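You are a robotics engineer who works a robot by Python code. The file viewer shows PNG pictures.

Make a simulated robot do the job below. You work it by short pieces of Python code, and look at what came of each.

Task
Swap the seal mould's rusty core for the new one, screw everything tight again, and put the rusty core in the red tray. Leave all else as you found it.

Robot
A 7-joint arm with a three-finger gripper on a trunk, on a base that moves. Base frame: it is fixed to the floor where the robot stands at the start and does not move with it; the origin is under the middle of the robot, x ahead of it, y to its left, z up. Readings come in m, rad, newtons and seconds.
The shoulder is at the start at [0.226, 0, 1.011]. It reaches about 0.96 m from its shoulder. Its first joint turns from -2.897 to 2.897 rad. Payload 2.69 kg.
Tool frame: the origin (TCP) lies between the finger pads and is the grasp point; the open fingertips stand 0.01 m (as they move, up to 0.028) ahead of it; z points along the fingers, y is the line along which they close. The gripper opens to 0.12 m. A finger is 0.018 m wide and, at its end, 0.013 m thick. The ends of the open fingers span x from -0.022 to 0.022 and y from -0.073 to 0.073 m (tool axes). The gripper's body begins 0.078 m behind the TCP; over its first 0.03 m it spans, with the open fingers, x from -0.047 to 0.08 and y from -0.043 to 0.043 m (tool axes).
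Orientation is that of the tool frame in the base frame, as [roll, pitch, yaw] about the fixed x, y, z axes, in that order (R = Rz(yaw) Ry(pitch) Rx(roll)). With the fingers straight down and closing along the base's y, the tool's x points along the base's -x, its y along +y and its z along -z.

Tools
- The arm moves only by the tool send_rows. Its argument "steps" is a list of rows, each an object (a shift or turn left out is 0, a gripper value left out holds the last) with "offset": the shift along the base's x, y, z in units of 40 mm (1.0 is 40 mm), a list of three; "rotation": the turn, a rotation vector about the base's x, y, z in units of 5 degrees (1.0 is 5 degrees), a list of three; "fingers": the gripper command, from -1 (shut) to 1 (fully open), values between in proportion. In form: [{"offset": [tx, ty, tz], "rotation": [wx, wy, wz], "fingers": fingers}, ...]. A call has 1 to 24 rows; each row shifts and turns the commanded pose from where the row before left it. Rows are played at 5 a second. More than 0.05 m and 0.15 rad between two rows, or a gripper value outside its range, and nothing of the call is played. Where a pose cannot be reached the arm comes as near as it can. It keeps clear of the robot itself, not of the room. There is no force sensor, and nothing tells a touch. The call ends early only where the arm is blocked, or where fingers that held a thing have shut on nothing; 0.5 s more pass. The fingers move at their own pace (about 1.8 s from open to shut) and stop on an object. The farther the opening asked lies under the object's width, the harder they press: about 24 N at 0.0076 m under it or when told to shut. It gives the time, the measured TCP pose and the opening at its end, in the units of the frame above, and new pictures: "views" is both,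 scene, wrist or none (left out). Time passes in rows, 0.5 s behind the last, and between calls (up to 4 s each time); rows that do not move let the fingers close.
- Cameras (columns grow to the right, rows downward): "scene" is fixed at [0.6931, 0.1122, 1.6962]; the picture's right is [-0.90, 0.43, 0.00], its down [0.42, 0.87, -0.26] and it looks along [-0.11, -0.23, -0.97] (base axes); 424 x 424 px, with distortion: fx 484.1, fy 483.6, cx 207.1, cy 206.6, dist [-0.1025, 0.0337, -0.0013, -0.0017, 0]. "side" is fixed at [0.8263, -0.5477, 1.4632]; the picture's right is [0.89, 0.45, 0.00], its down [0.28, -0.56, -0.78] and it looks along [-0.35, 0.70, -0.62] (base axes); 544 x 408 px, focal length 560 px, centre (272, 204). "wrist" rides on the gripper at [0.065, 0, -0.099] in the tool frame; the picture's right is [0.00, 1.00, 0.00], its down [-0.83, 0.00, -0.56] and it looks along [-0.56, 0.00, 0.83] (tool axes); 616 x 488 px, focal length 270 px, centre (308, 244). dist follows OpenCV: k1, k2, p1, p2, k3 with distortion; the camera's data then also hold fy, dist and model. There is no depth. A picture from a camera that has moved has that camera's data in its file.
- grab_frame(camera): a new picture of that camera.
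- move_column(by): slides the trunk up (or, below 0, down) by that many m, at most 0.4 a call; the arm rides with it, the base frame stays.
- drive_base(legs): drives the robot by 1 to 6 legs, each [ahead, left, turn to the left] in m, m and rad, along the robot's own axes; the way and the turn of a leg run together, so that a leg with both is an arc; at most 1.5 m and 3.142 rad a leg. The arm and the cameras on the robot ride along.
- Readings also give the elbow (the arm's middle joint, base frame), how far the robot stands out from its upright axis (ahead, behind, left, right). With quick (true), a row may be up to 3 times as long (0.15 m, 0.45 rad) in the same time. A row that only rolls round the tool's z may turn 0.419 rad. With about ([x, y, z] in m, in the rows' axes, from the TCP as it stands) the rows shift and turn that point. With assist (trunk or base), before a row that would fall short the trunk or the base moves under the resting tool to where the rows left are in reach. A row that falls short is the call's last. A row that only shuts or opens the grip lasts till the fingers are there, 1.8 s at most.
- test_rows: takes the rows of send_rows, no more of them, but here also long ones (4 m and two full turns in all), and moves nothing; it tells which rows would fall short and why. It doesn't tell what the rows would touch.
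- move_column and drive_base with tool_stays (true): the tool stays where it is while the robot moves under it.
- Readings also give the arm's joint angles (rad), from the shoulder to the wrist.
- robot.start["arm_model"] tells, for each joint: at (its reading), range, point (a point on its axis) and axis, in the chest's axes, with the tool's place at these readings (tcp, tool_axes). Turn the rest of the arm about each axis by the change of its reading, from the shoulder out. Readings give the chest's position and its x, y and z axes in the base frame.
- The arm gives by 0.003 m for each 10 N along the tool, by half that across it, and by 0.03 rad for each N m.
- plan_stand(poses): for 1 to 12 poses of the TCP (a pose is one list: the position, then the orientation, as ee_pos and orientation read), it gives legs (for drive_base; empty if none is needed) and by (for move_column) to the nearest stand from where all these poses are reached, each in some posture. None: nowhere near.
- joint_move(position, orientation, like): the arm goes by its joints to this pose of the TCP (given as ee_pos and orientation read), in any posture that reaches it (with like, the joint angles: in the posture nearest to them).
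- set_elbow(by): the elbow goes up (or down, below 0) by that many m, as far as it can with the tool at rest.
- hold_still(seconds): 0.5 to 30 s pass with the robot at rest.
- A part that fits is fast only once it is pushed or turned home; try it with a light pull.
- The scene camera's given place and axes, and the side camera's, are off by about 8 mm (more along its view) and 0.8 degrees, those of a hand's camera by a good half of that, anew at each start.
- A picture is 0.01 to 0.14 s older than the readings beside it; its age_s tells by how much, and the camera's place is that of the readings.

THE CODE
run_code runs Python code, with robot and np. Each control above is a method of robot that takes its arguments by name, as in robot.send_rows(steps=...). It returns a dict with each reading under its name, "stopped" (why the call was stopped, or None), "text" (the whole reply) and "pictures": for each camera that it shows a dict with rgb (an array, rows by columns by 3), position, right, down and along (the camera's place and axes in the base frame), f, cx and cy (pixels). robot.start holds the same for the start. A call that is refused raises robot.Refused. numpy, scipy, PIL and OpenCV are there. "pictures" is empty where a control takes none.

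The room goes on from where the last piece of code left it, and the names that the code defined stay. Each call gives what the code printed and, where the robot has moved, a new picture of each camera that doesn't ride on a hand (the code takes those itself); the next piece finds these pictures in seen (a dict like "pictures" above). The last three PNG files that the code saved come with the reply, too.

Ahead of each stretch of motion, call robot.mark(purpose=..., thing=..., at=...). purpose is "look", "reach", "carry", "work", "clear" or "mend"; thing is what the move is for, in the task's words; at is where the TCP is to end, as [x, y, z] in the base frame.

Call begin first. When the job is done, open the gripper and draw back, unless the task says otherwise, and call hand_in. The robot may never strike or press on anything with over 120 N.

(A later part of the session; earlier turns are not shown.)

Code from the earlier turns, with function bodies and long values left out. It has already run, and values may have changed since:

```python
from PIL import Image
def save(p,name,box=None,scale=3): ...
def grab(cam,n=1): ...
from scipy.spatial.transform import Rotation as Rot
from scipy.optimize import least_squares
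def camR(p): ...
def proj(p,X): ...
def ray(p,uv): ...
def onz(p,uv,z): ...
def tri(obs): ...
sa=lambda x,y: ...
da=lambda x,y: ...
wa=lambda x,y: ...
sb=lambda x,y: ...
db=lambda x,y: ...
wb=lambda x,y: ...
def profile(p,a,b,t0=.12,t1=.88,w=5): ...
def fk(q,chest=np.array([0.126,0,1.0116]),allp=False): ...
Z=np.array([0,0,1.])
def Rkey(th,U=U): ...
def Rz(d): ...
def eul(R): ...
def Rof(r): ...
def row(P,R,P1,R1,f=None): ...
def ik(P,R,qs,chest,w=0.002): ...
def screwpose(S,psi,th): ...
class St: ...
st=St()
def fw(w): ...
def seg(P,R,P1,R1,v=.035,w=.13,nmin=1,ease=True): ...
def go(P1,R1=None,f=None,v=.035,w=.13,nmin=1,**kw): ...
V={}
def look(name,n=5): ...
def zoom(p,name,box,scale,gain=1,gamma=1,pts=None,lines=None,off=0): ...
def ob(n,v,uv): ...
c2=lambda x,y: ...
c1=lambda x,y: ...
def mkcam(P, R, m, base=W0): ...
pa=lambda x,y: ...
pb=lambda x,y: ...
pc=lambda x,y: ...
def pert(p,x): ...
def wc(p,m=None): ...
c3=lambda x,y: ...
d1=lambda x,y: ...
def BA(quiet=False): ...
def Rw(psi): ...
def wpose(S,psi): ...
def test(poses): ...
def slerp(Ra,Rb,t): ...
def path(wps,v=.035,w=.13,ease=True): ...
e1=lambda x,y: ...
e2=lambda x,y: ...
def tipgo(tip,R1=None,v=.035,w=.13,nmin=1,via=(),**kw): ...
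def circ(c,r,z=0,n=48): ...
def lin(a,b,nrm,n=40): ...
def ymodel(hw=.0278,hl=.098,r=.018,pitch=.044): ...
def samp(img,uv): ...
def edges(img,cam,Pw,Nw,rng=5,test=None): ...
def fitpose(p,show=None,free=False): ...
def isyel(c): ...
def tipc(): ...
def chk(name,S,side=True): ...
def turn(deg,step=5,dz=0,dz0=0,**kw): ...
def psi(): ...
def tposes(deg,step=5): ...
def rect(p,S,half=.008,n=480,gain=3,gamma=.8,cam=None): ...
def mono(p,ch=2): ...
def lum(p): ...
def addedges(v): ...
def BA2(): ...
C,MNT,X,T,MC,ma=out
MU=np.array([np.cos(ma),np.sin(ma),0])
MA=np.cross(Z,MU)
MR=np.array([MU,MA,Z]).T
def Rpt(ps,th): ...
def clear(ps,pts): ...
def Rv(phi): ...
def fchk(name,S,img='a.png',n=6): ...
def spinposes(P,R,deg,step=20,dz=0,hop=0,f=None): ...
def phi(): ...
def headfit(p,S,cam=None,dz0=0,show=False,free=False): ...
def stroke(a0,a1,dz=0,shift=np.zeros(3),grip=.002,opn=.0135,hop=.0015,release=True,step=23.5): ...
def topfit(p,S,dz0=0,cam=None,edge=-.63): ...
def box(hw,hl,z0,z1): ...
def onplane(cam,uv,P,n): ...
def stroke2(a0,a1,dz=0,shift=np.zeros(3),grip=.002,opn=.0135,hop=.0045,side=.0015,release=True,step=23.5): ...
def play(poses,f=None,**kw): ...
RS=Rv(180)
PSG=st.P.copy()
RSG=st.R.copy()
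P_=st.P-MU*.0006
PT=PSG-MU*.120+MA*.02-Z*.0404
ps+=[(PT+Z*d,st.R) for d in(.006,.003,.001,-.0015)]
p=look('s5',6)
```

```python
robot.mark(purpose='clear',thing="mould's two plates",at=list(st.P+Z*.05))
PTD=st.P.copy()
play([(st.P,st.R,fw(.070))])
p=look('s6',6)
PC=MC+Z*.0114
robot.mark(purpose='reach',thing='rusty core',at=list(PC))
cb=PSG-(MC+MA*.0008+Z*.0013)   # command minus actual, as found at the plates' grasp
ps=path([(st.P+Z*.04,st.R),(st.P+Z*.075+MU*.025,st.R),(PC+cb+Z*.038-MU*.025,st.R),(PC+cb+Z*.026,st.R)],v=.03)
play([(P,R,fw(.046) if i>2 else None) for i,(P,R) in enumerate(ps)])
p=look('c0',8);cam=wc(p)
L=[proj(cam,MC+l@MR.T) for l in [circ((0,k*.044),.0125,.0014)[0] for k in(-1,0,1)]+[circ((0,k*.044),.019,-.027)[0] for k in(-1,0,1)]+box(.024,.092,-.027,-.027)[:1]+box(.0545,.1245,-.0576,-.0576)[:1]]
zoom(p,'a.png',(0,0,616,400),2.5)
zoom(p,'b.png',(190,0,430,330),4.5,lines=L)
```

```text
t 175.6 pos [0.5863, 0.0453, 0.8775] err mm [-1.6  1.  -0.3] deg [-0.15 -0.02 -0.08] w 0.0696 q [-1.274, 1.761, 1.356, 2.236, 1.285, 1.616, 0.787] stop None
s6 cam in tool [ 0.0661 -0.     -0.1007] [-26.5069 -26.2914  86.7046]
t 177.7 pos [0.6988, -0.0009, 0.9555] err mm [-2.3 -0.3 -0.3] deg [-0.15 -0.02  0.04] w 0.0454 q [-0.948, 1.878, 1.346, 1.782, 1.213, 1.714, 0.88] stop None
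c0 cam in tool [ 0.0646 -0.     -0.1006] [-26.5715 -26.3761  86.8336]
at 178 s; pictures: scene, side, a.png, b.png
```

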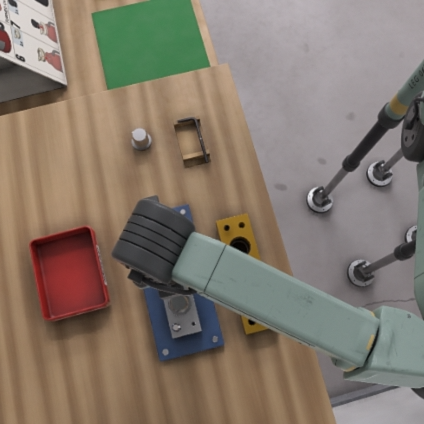

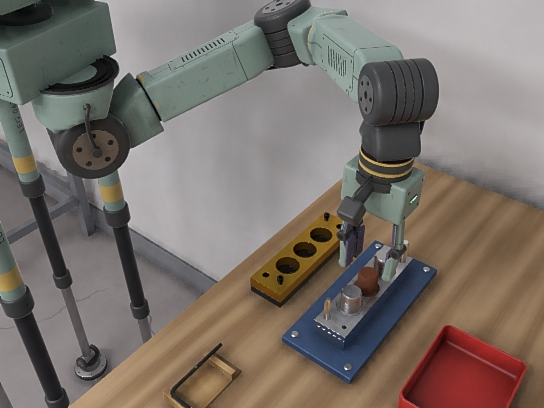

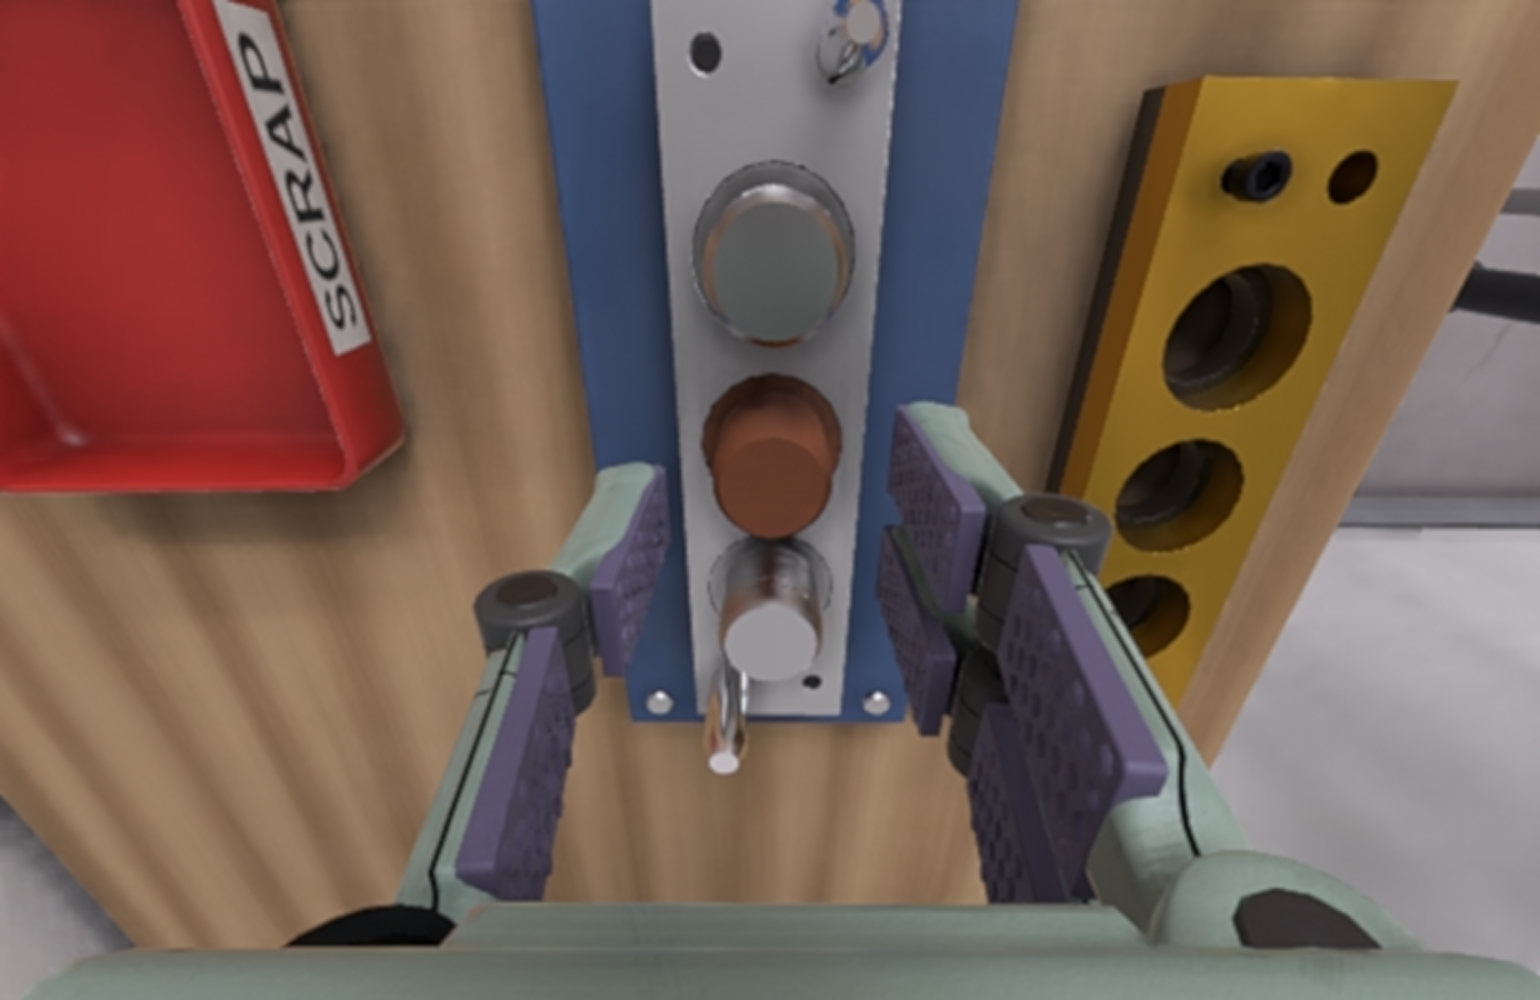

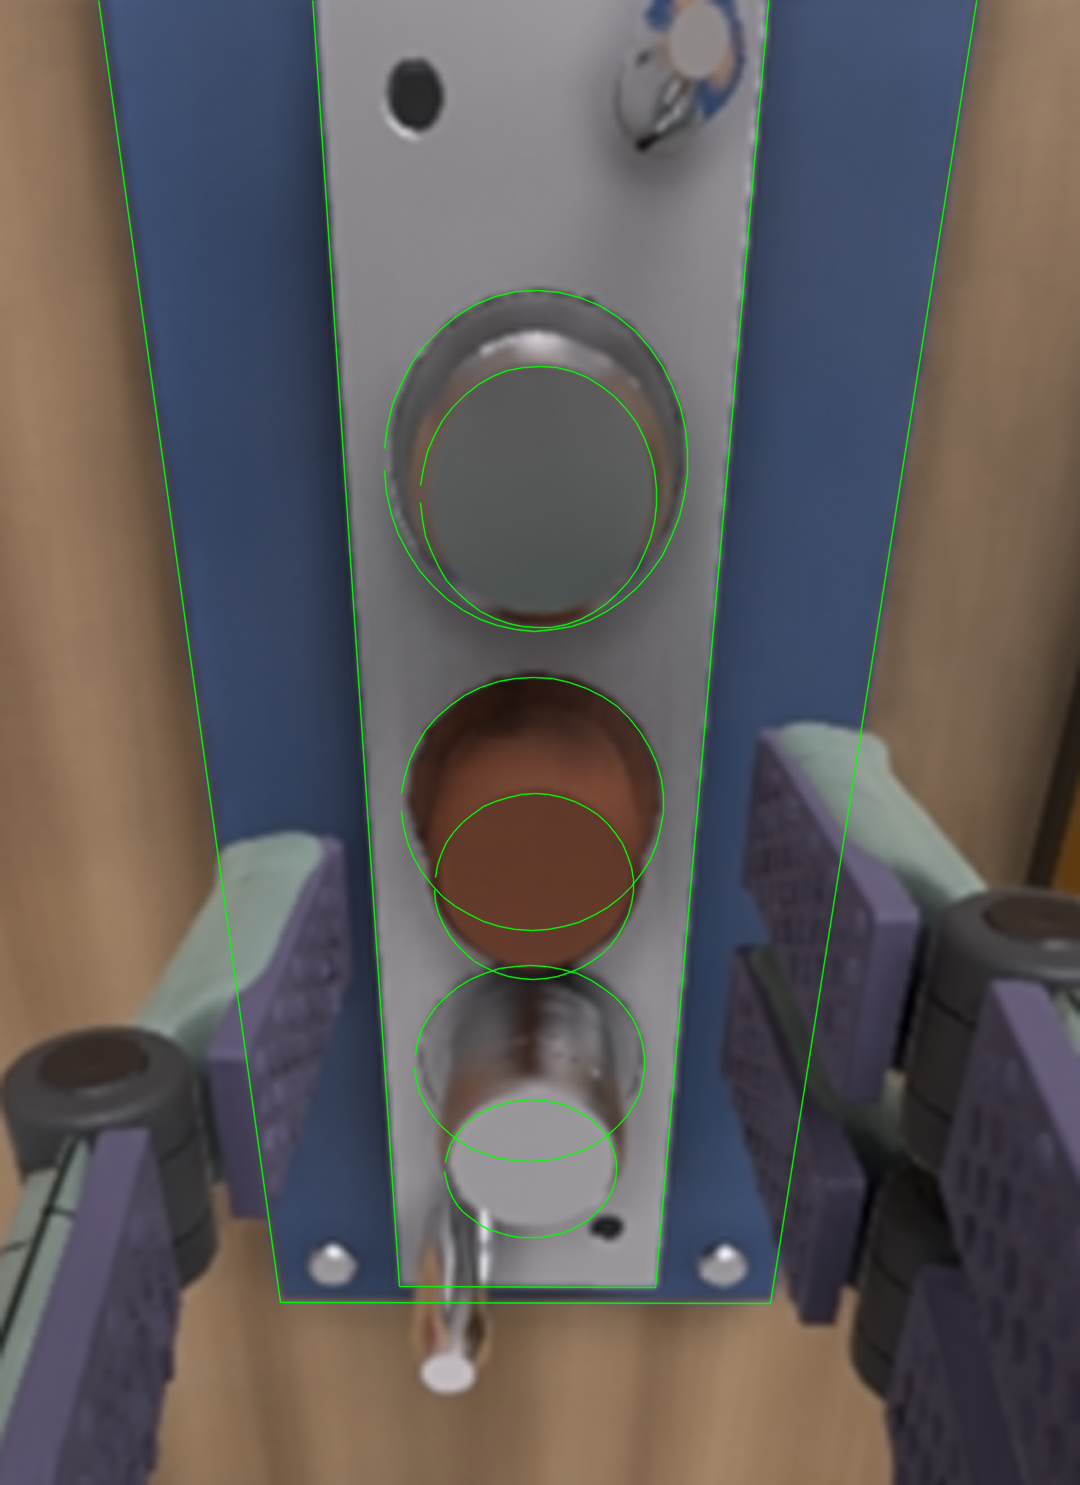

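```python
def isblue(c): return (c[...,2]>1.35*c[...,0])&(c[...,1]>1.08*c[...,0])
def isgrey(c): return (abs(c[...,2]-c[...,0])<.14*c[...,0])&(abs(c[...,1]-c[...,0])<.07*c[...,0])&(c[...,0]>70)
def iswood(c): return (c[...,0]>1.25*c[...,2])&(c[...,1]>.68*c[...,0])&~isyel(c)
def rectm(hw,hl,z): 
    L=[lin((hw,-hl,z),(hw,hl,z),(1,0,0)),lin((-hw,-hl,z),(-hw,hl,z),(-1,0,0)),lin((-hw,-hl,z),(hw,-hl,z),(0,-1,0),24),lin((-hw,hl,z),(hw,hl,z),(0,1,0),24)]
    return np.vstack([l[0] for l in L]),np.vstack([l[1] for l in L])
BD=np.array([.024,.092,-.027,.0543,.1243,-.0576,.003])
def bmodel(d):
    return [(rectm(d[0],d[1],d[2]),lambda i,o:isgrey(i)&isblue(o)),(rectm(d[3],d[4],d[5]),lambda i,o:isblue(i)&iswood(o))]+[(circ((s*.014,-s*.08),d[6],d[2],32),lambda i,o:isgrey(i)&(o[...,0]<.6*i[...,0])) for s in(1,-1)]
def fitbare(p,show=None,free=False):
    x=np.zeros(13)
    def cam(x): return mkcam(p['P']+x[:3],Rot.from_rotvec(x[3:6]).as_matrix()@p['R'],MNT)
    sig=np.array([.0007]*3+[.002]*3+[.002 if free else .00003]*7)
    for rng in(5,3,3):
        E=[edges(p['flt'],cam(x),MC+m[0]@MR.T,m[1]@MR.T,rng,t) for m,t in bmodel(BD+x[6:])]
        f=lambda x:np.concatenate([((proj(cam(x),MC+m[0][ok]@MR.T)-e[ok])*n[ok]).sum(1)/.7 for (m,t),(ok,e,n) in zip(bmodel(BD+x[6:]),E) if ok.any()]+[x/sig])
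        s=least_squares(f,x,x_scale=1e-3,loss='soft_l1',f_scale=.7);x=s.x
    print('fit n',[int(e[0].sum()) for e in E],'rms px',round(np.median(abs(s.fun[:-13]))*.7*1.48,2),'dP',(x[:3]*1000).round(2),'dR',np.degrees(x[3:6]).round(2),'dims',(x[6:]*1000).round(2))
    p['Pf']=p['P']+x[:3];p['Rf']=Rot.from_rotvec(x[3:6]).as_matrix()@p['R'];p['cam']=cam(x);p['dims']=BD+x[6:]
    if show: zoom(p,show,(0,0,616,400),2.5,pts=np.vstack([e[ok] for ok,e,n in E]))
    return p['Pf'],p['Rf']
Pf,Rf=fitbare(V['c0'],free=True);BD=V['c0']['dims'];print((Pf-MC)@MR*1000,np.degrees(Rot.from_matrix(Rf@RS.T).as_rotvec()))
Pn=st.P+(PC+MU*.0003-Pf)
ps=seg(st.P,st.R,Pn,st.R,v=.012)
play([(P,R,fw(.040)) for P,R in ps]+[(Pn,st.R,None),(Pn,st.R,fw(.018))])
p=look('c1',8);Pf,Rf=fitbare(p,'a.png');print((Pf-MC)@MR*1000,np.degrees(Rot.from_matrix(Rf@RS.T).as_rotvec()))
PCG=st.P.copy()
zoom(grab('side',4),'b.png',(285,185,445,365),6,gain=1.3)
print('tray',[(onz(C['scene'],uv,0.895)-MC)@MR for uv in [(88/3,725/3),(275/3,675/3),(328/3,915/3),(135/3,965/3)]])
print(tri([(C['scene'],(0+435/4,80+895/4)),(C['side'],(140+1078/3.5,200+437/3.5))]),tri([(C['scene'],(0+178/4,80+958/4)),(C['side'],(140+1352/3.5,200+572/3.5))]))
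```

```text
fit n [78, 47, 32, 32] rms px 0.16 dP [0.46 0.67 0.11] dR [-0.03 -0.   -0.02] dims [ 0.15  0.   -1.69  0.31  0.08  0.2   0.01]
[-0.5023 -0.3431 37.5072] [-0.2761  0.201   0.0155]
t 179.5 pos [0.7012, 0.0002, 0.9311] err mm [-0.8  0.6  1.4] deg [-0.15 -0.02  0.04] w 0.0268 q [-0.951, 1.847, 1.384, 1.812, 1.251, 1.679, 0.873] stop None
c1 cam in tool [ 0.0655  0.0013 -0.0998] [-26.521  -26.3627  86.9623]
fit n [41, 45, 21, 32] rms px 0.16 dP [-0.73  0.06 -1.62] dR [-0.04 -0.01 -0.05] dims [-0.01 -0.    0.    0.   -0.   -0.   -0.01]
[ 0.5795  0.3817 11.3792] [-0.2936  0.1935 -0.0181]
side noise 1.0829193634784098
tray [array([ 0.2206, -0.117 , -0.0231]), array([ 0.1127, -0.1194, -0.0231]), array([ 0.1103,  0.0181, -0.0231]), array([ 0.217 ,  0.0194, -0.0231])]
(array([ 0.8156, -0.0089,  0.8812]), [0.002, 0.002]) (array([ 0.918 , -0.0305,  0.8861]), [0.0001, 0.0001])
at 180 s; pictures: scene, side, a.png, b.png
```

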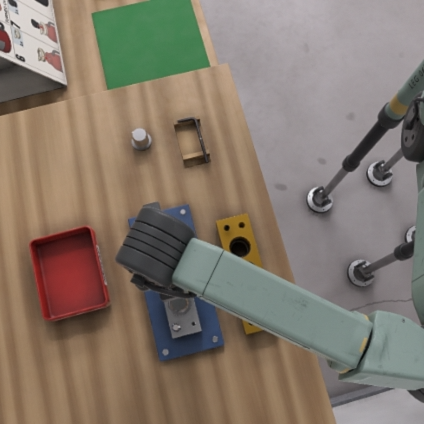

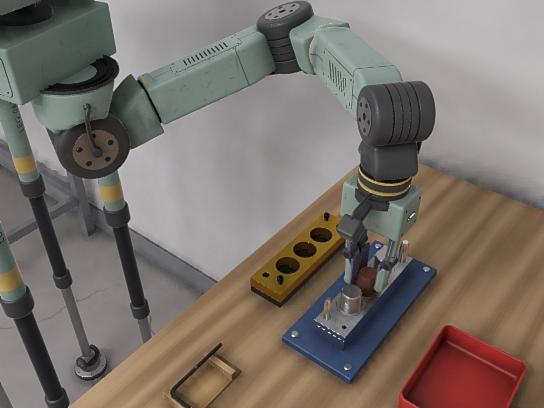

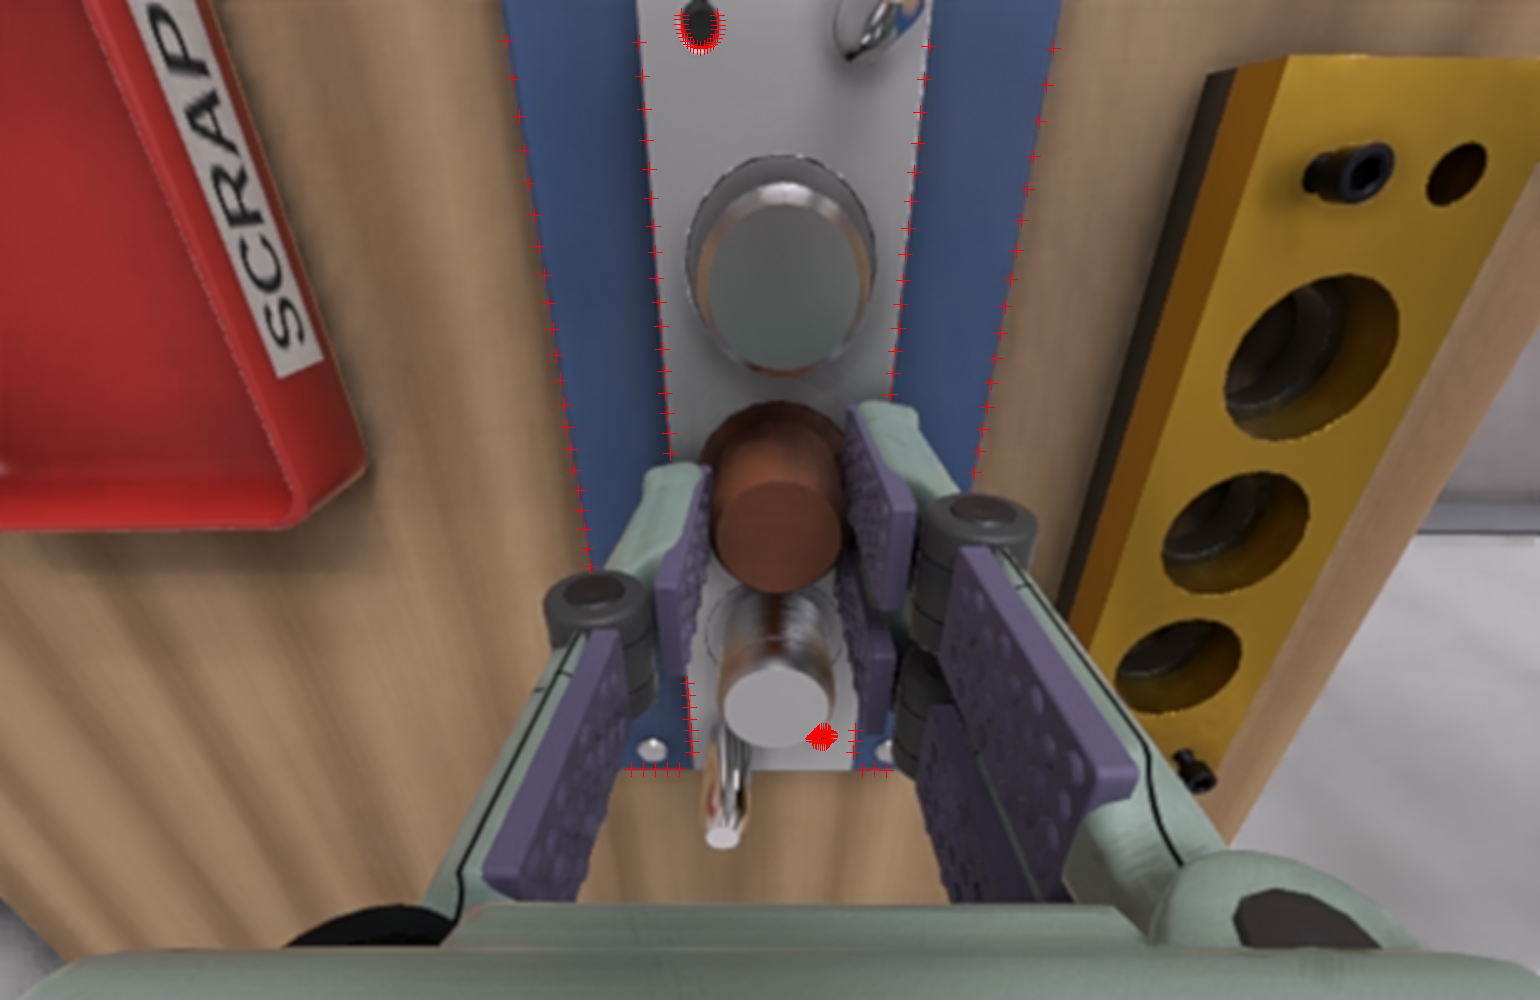

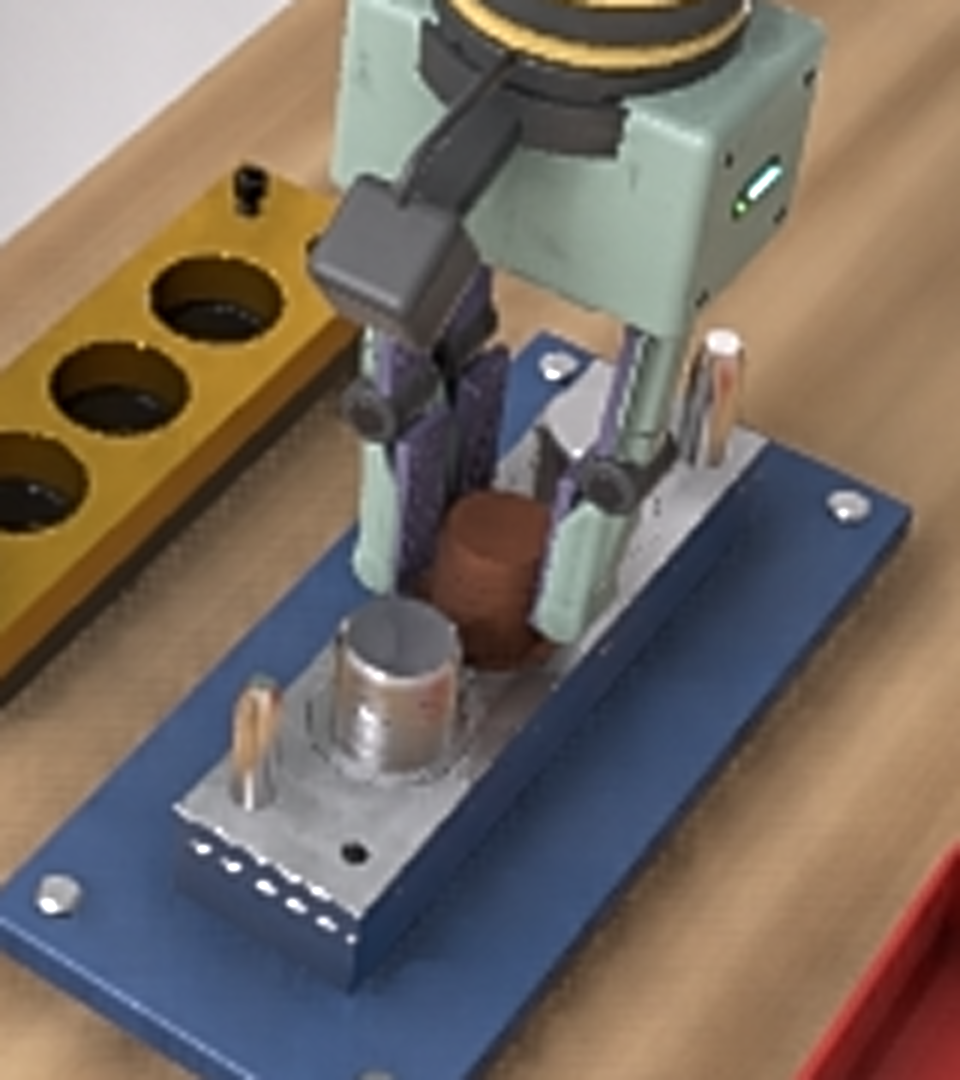

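```python
PTR=MC+MU*.166-MA*.05;PTR[2]=.9005
robot.mark(purpose='carry',thing='rusty core',at=list(PTR))
play([(st.P+Z*d,st.R) for d in(.003,.008,.015,.028,.044,.054)])
p=look('c2',8);Pf,Rf=fitbare(p);print((Pf-MC)@MR*1000,np.degrees(Rot.from_matrix(Rf@RS.T).as_rotvec()))
zoom(p,'a.png',(0,0,616,400),2.5)
p['side']=grab('side',4);zoom(p['side'],'b.png',(285,185,445,365),6,gain=1.3)
print(test([(PTR+Z*.07,st.R),(PTR,st.R)]))
```

```text
t 181.2 pos [0.7014, -0.0003, 0.9844] err mm [-0.6  0.1  0.7] deg [-0.15 -0.02  0.04] w 0.0268 q [-0.937, 1.913, 1.312, 1.737, 1.18, 1.754, 0.895] stop None
c2 cam in tool [ 0.0653  0.0003 -0.0996] [-26.5884 -26.3278  86.8895]
fit n [61, 53, 32, 32] rms px 0.17 dP [-0.49  0.17 -1.78] dR [-0.05 -0.    0.01] dims [-0.    0.01  0.   -0.01 -0.   -0.   -0.02]
[ 1.0845  0.0958 64.5142] [-0.3047  0.2008  0.0421]
side noise 1.0835659894966831
every row is in reach
at 181 s; pictures: scene, side, a.png, b.png
```

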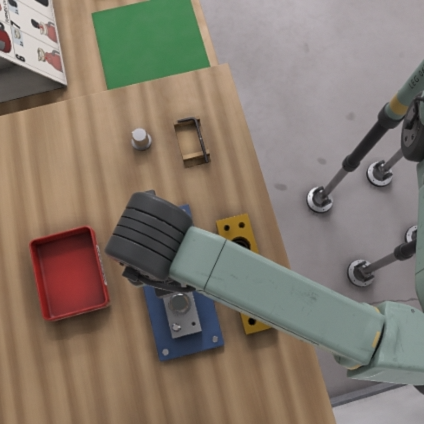

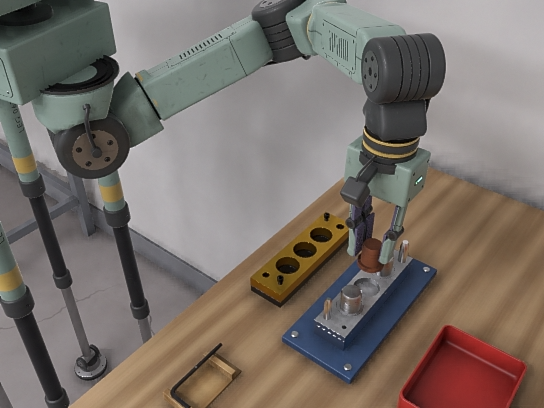

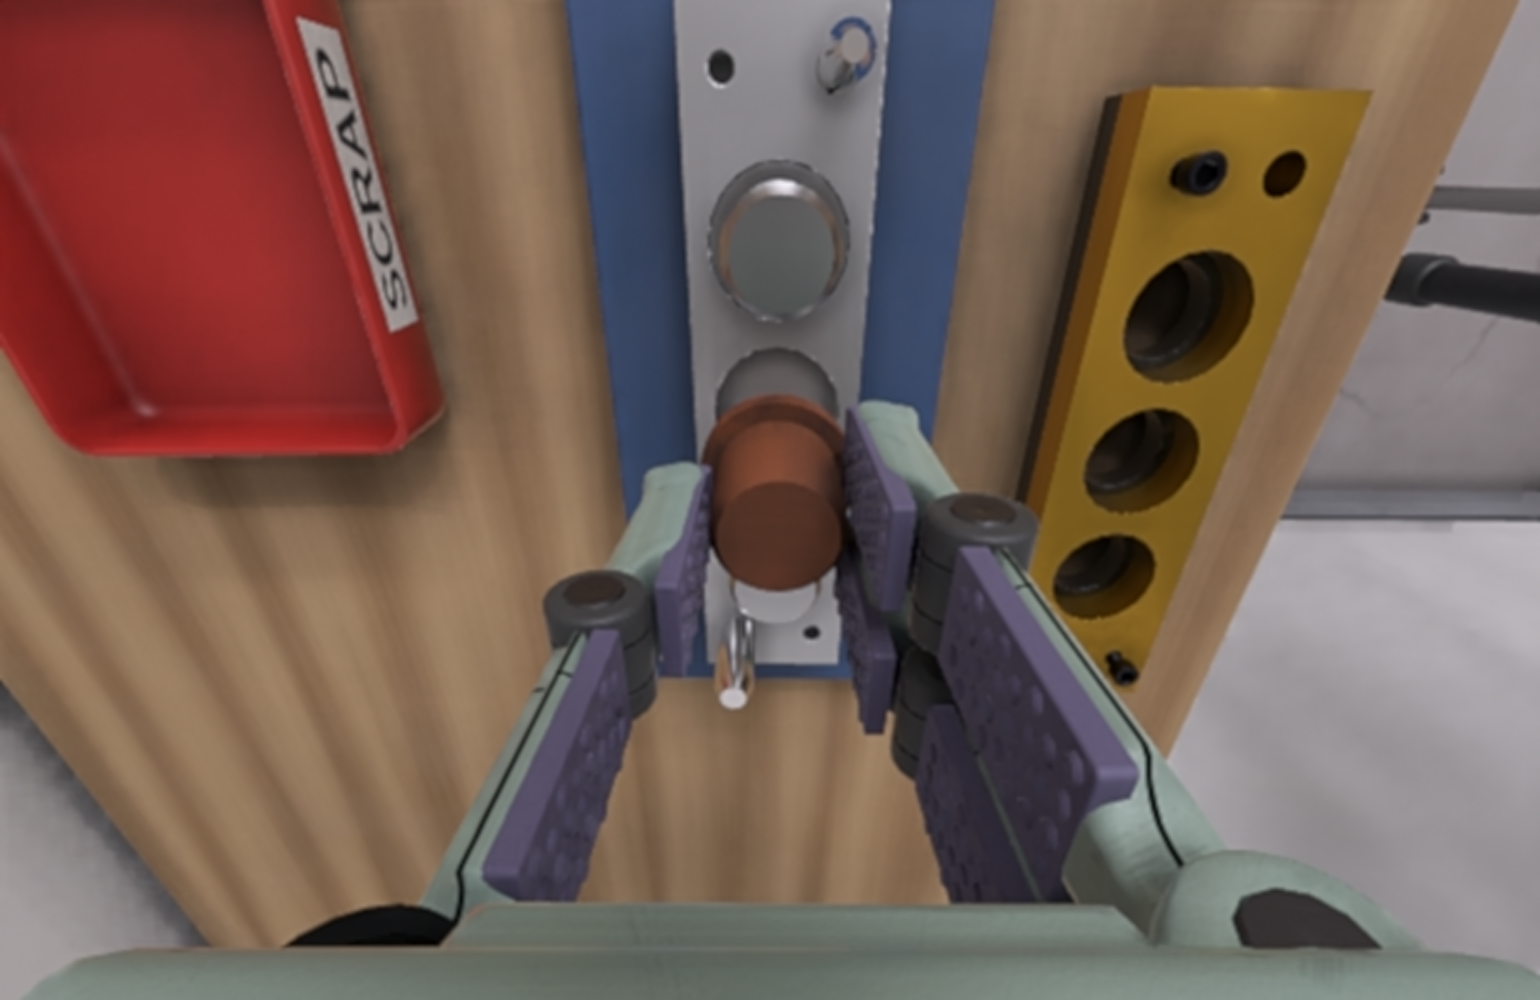

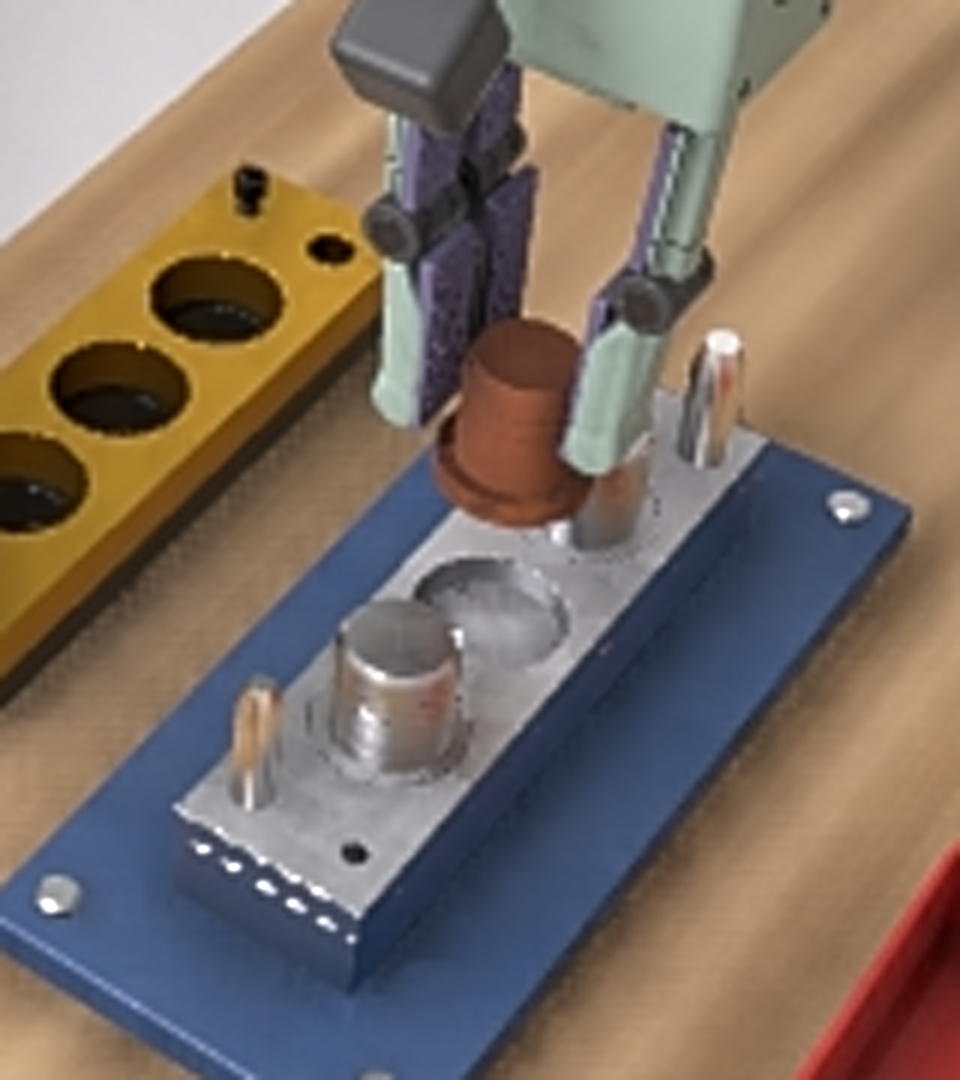

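```python
Pt=PTR+[.001,0,.0005]
ps=path([(Pt+Z*.08-MU*.035,st.R),(Pt+Z*.055-MU*.005,st.R),(Pt+Z*.012,st.R)],v=.035)+[(Pt+Z*d,st.R) for d in(.005,.001,-.0005)]
play(ps)
p=look('c3',6);zoom(p,'a.png',(0,0,616,400),2.5)
zoom(grab('side',4),'b.png',(384,270,544,408),6,gain=1.3)
```

```text
t 183.7 pos [0.8524, -0.0819, 0.9031] err mm [-0.7  1.   2.6] deg [ 0.08 -0.31  0.09] w 0.0268 q [-0.454, 1.798, 1.559, 1.143, 1.368, 1.674, 1.073] stop None
c3 cam in tool [ 0.0659  0.0005 -0.099 ] [-26.5564 -26.3726  86.9154]
side noise 1.083017670937999
at 184 s; pictures: scene, side, a.png, b.png
```

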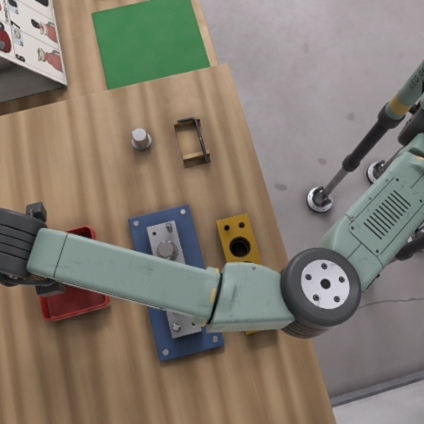

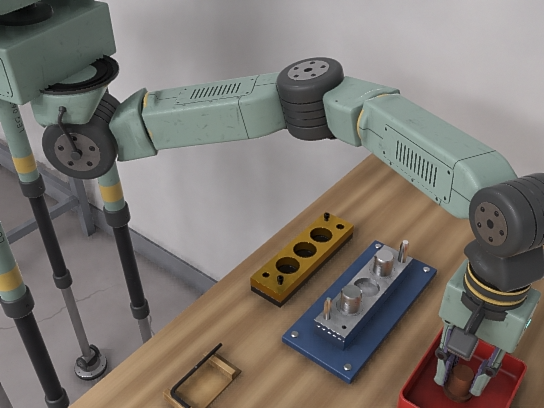

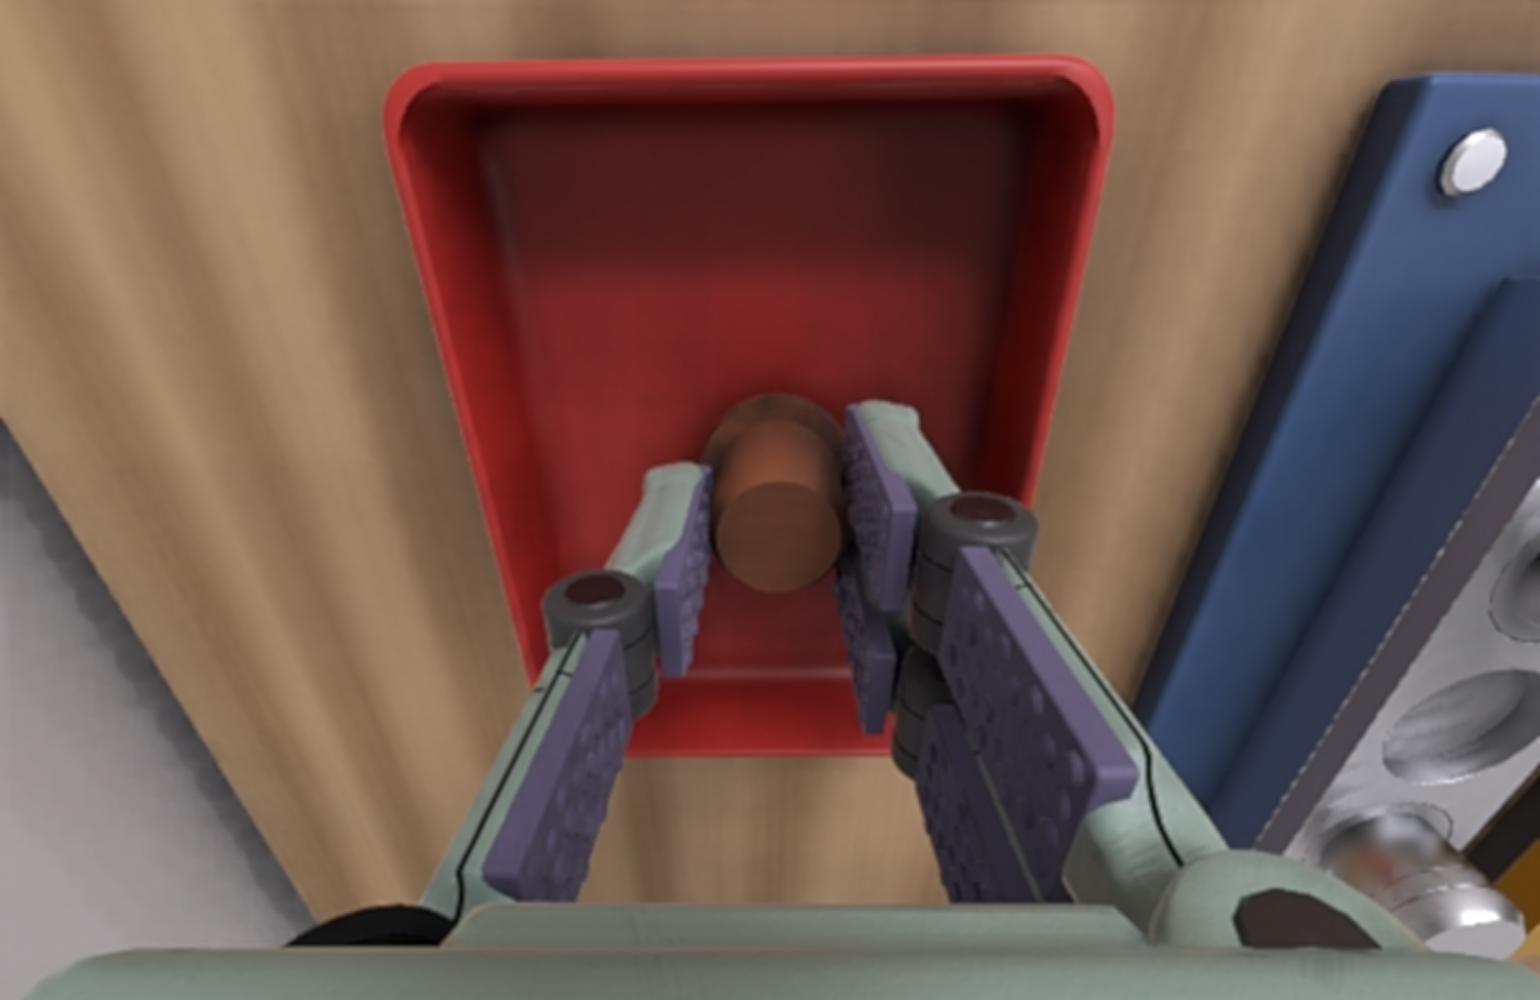

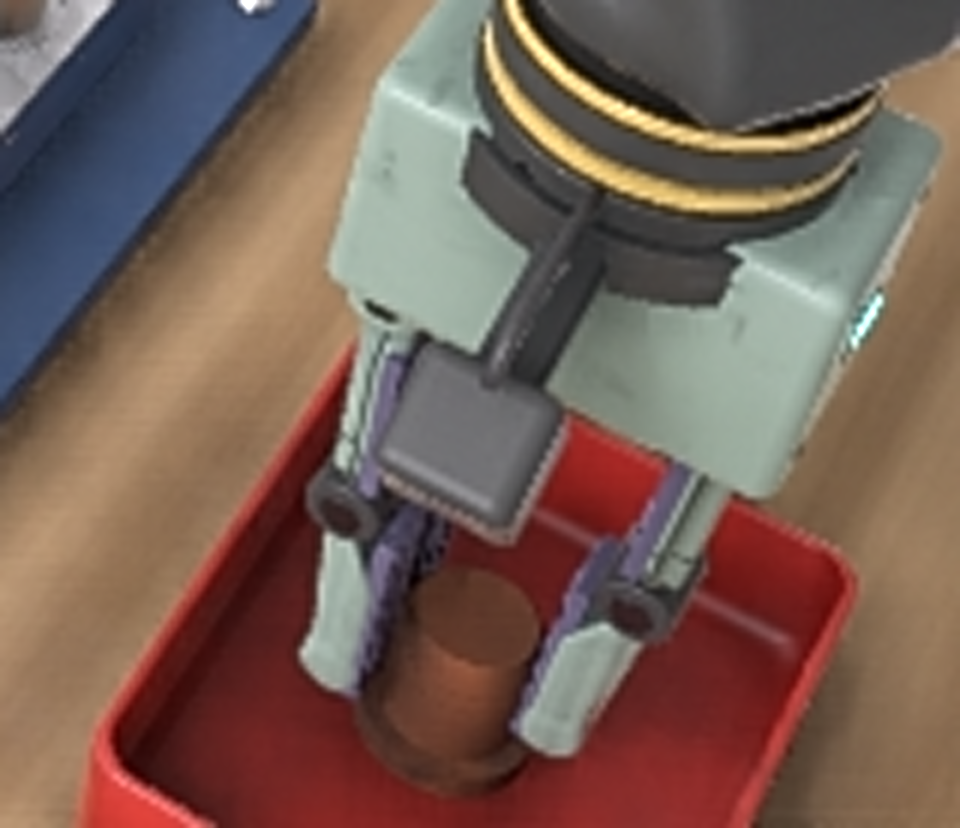

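```python
robot.mark(purpose='clear',thing='rusty core',at=list(st.P+Z*.05))
play([(st.P+Z*.001,st.R,None),(st.P+Z*.001,st.R,fw(.044))])
PN=X['newtop']+Z*.0114
robot.mark(purpose='reach',thing='new core',at=list(PN))
cb=np.array([.0012,-.0003,.0003])
play(path([(st.P+Z*.04,st.R),(st.P+[-.02,-.018,.06],st.R),(PN+cb+[.02,.018,.05],st.R),(PN+cb+Z*.027,st.R)],v=.04))
p=look('n0',8);cam=wc(p)
zoom(p,'a.png',(0,0,616,400),2.5)
zoom(p,'b.png',(250,130,370,250),9,lines=[proj(cam,X['newtop']+circ((0,0),r,z)[0]) for r,z in((.0123,0),(.0185,-.029))])
```

```text
t 184.6 pos [0.852, -0.0821, 0.9014] err mm [-1.1  0.8 -0.1] deg [ 0.1  -0.2   0.09] w 0.0438 q [-0.456, 1.798, 1.559, 1.145, 1.368, 1.674, 1.073] stop None
t 187.1 pos [0.6463, -0.2588, 0.9269] err mm [-1.3  0.9  1. ] deg [ 0.14 -0.32  0.09] w 0.0438 q [-0.372, 1.911, 1.464, 1.751, 1.218, 1.611, 0.368] stop None
n0 cam in tool [ 0.0652  0.0006 -0.0982] [-26.6094 -26.449   86.9475]
at 187 s; pictures: scene, side, a.png, b.png
```

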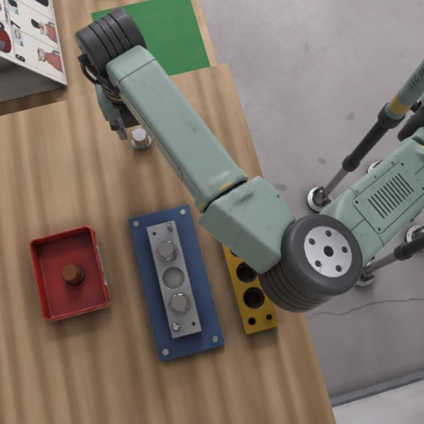

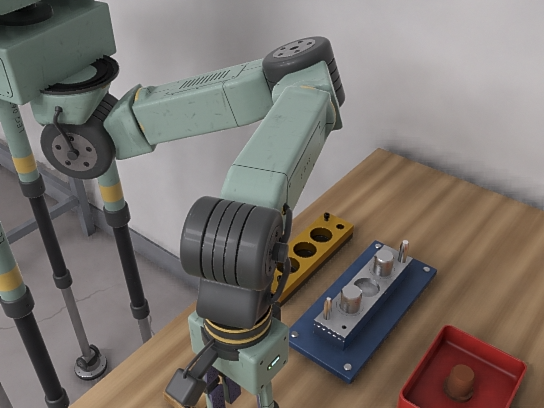

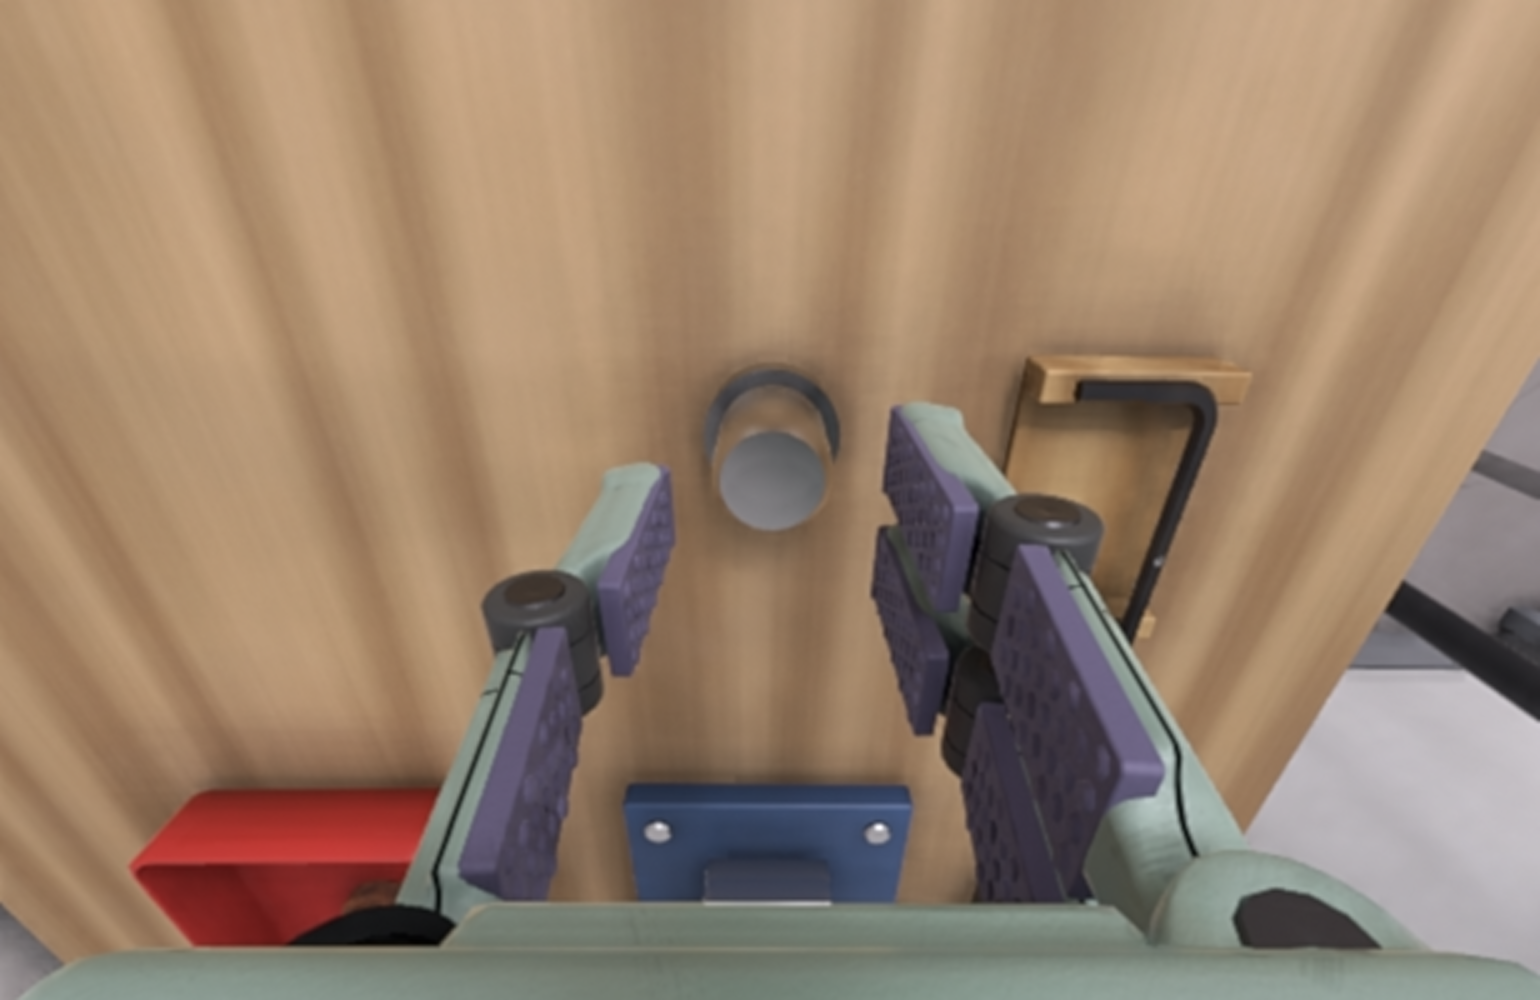

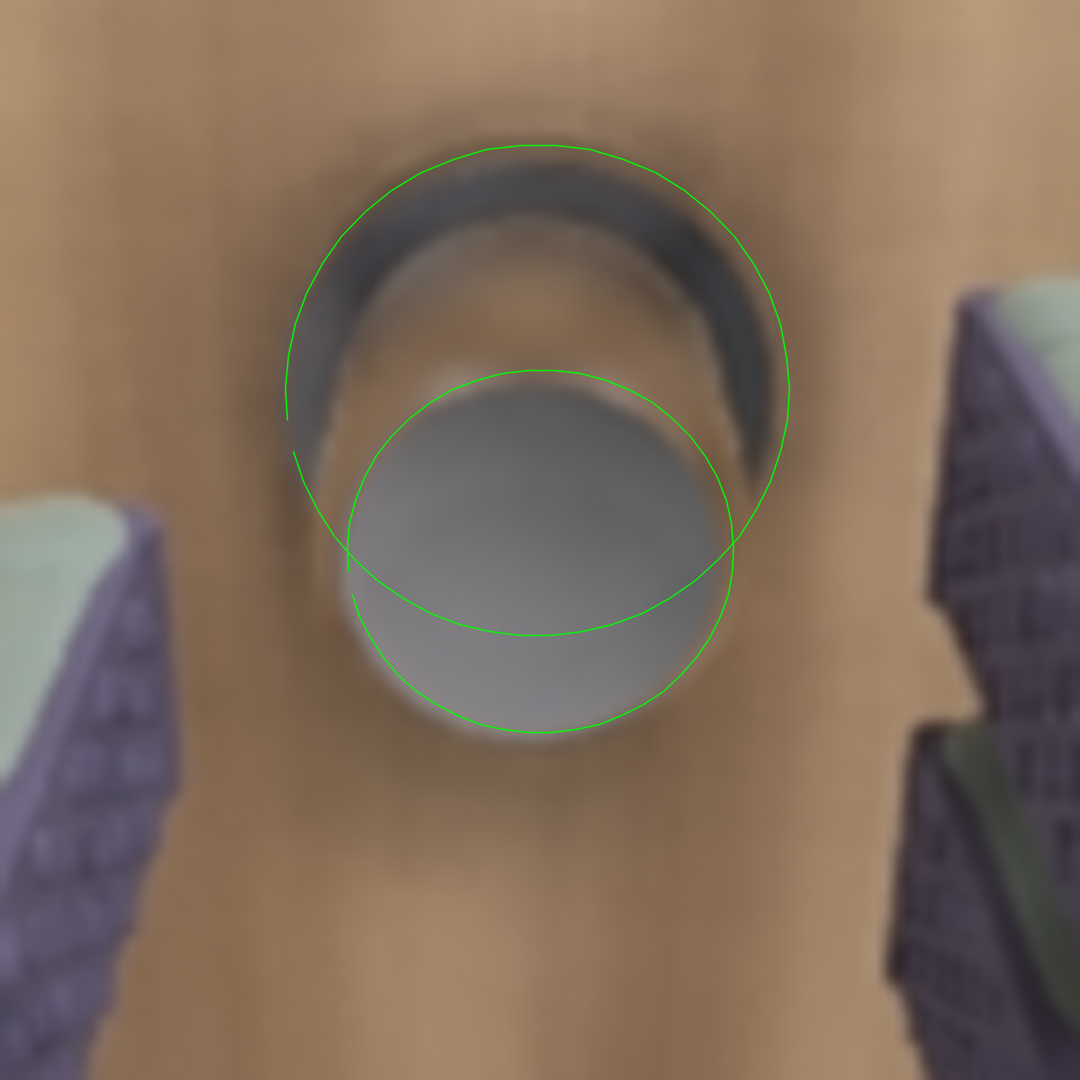

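```python
Pn=st.P+[.0012,-.0001,-.028]
Rn=Rot.from_rotvec(np.radians([-.2,.25,0])).as_matrix()@st.R
play([(P,R,fw(.040)) for P,R in seg(st.P,st.R,Pn,Rn,v=.012)]+[(Pn,Rn,None),(Pn,Rn,fw(.018))])
p=look('n1',8)
robot.mark(purpose='carry',thing='new core',at=list(PC))
play(path([(st.P+Z*.03,st.R),(st.P+Z*.075+MA*.03,st.R),(PCG+Z*.072-MA*.14,RSG),(PCG+Z*.068-MA*.03,RSG),(PCG+Z*.05,RSG),(PCG+Z*.02,RSG)],v=.035))
p=look('n2',8);Pf,Rf=fitbare(p);print((Pf-MC)@MR*1000,np.degrees(Rot.from_matrix(Rf@RS.T).as_rotvec()))
k=mkcam(np.zeros(3),np.eye(3),MNT)
L=[proj(k,np.array([0.0003,.0006,.0118])+circ((0,0),r,z)[0]) for r,z in((.012,0),(.018,.0285))]
Image.fromarray(np.hstack([zoom(V[v],None,(270,140,355,250),7,gain=1.5,lines=L) for v in('c1','n1','n2')])).save('a.png')
p['side']=grab('side',4);zoom(p['side'],'b.png',(285,185,445,365),6,gain=1.3)
```

```text
t 188.9 pos [0.6477, -0.2597, 0.8976] err mm [-1.1  0.1 -0.3] deg [-0.14 -0.34  0.04] w 0.0275 q [-0.374, 1.873, 1.503, 1.775, 1.257, 1.567, 0.363] stop None
n1 cam in tool [ 0.0644 -0.0002 -0.0996] [-26.5743 -26.32    86.7899]
t 191.7 pos [0.7018, -0.0007, 0.9502] err mm [-0.2 -0.3  0.5] deg [-0.1  -0.33  0.09] w 0.0275 q [-0.939, 1.838, 1.328, 1.789, 1.253, 1.738, 0.866] stop None
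n2 cam in tool [ 0.0656  0.0004 -0.0994] [-26.6087 -26.4599  86.9582]
fit n [42, 47, 32, 32] rms px 0.15 dP [-1.1   0.32 -0.95] dR [-0.02 -0.   -0.06] dims [-0. -0. -0.  0.  0.  0. -0.]
[ 0.9366 -0.1905 31.1503] [-0.2171 -0.1129  0.0326]
side noise 1.0820092905613041
at 192 s; pictures: scene, side, a.png, b.png
```

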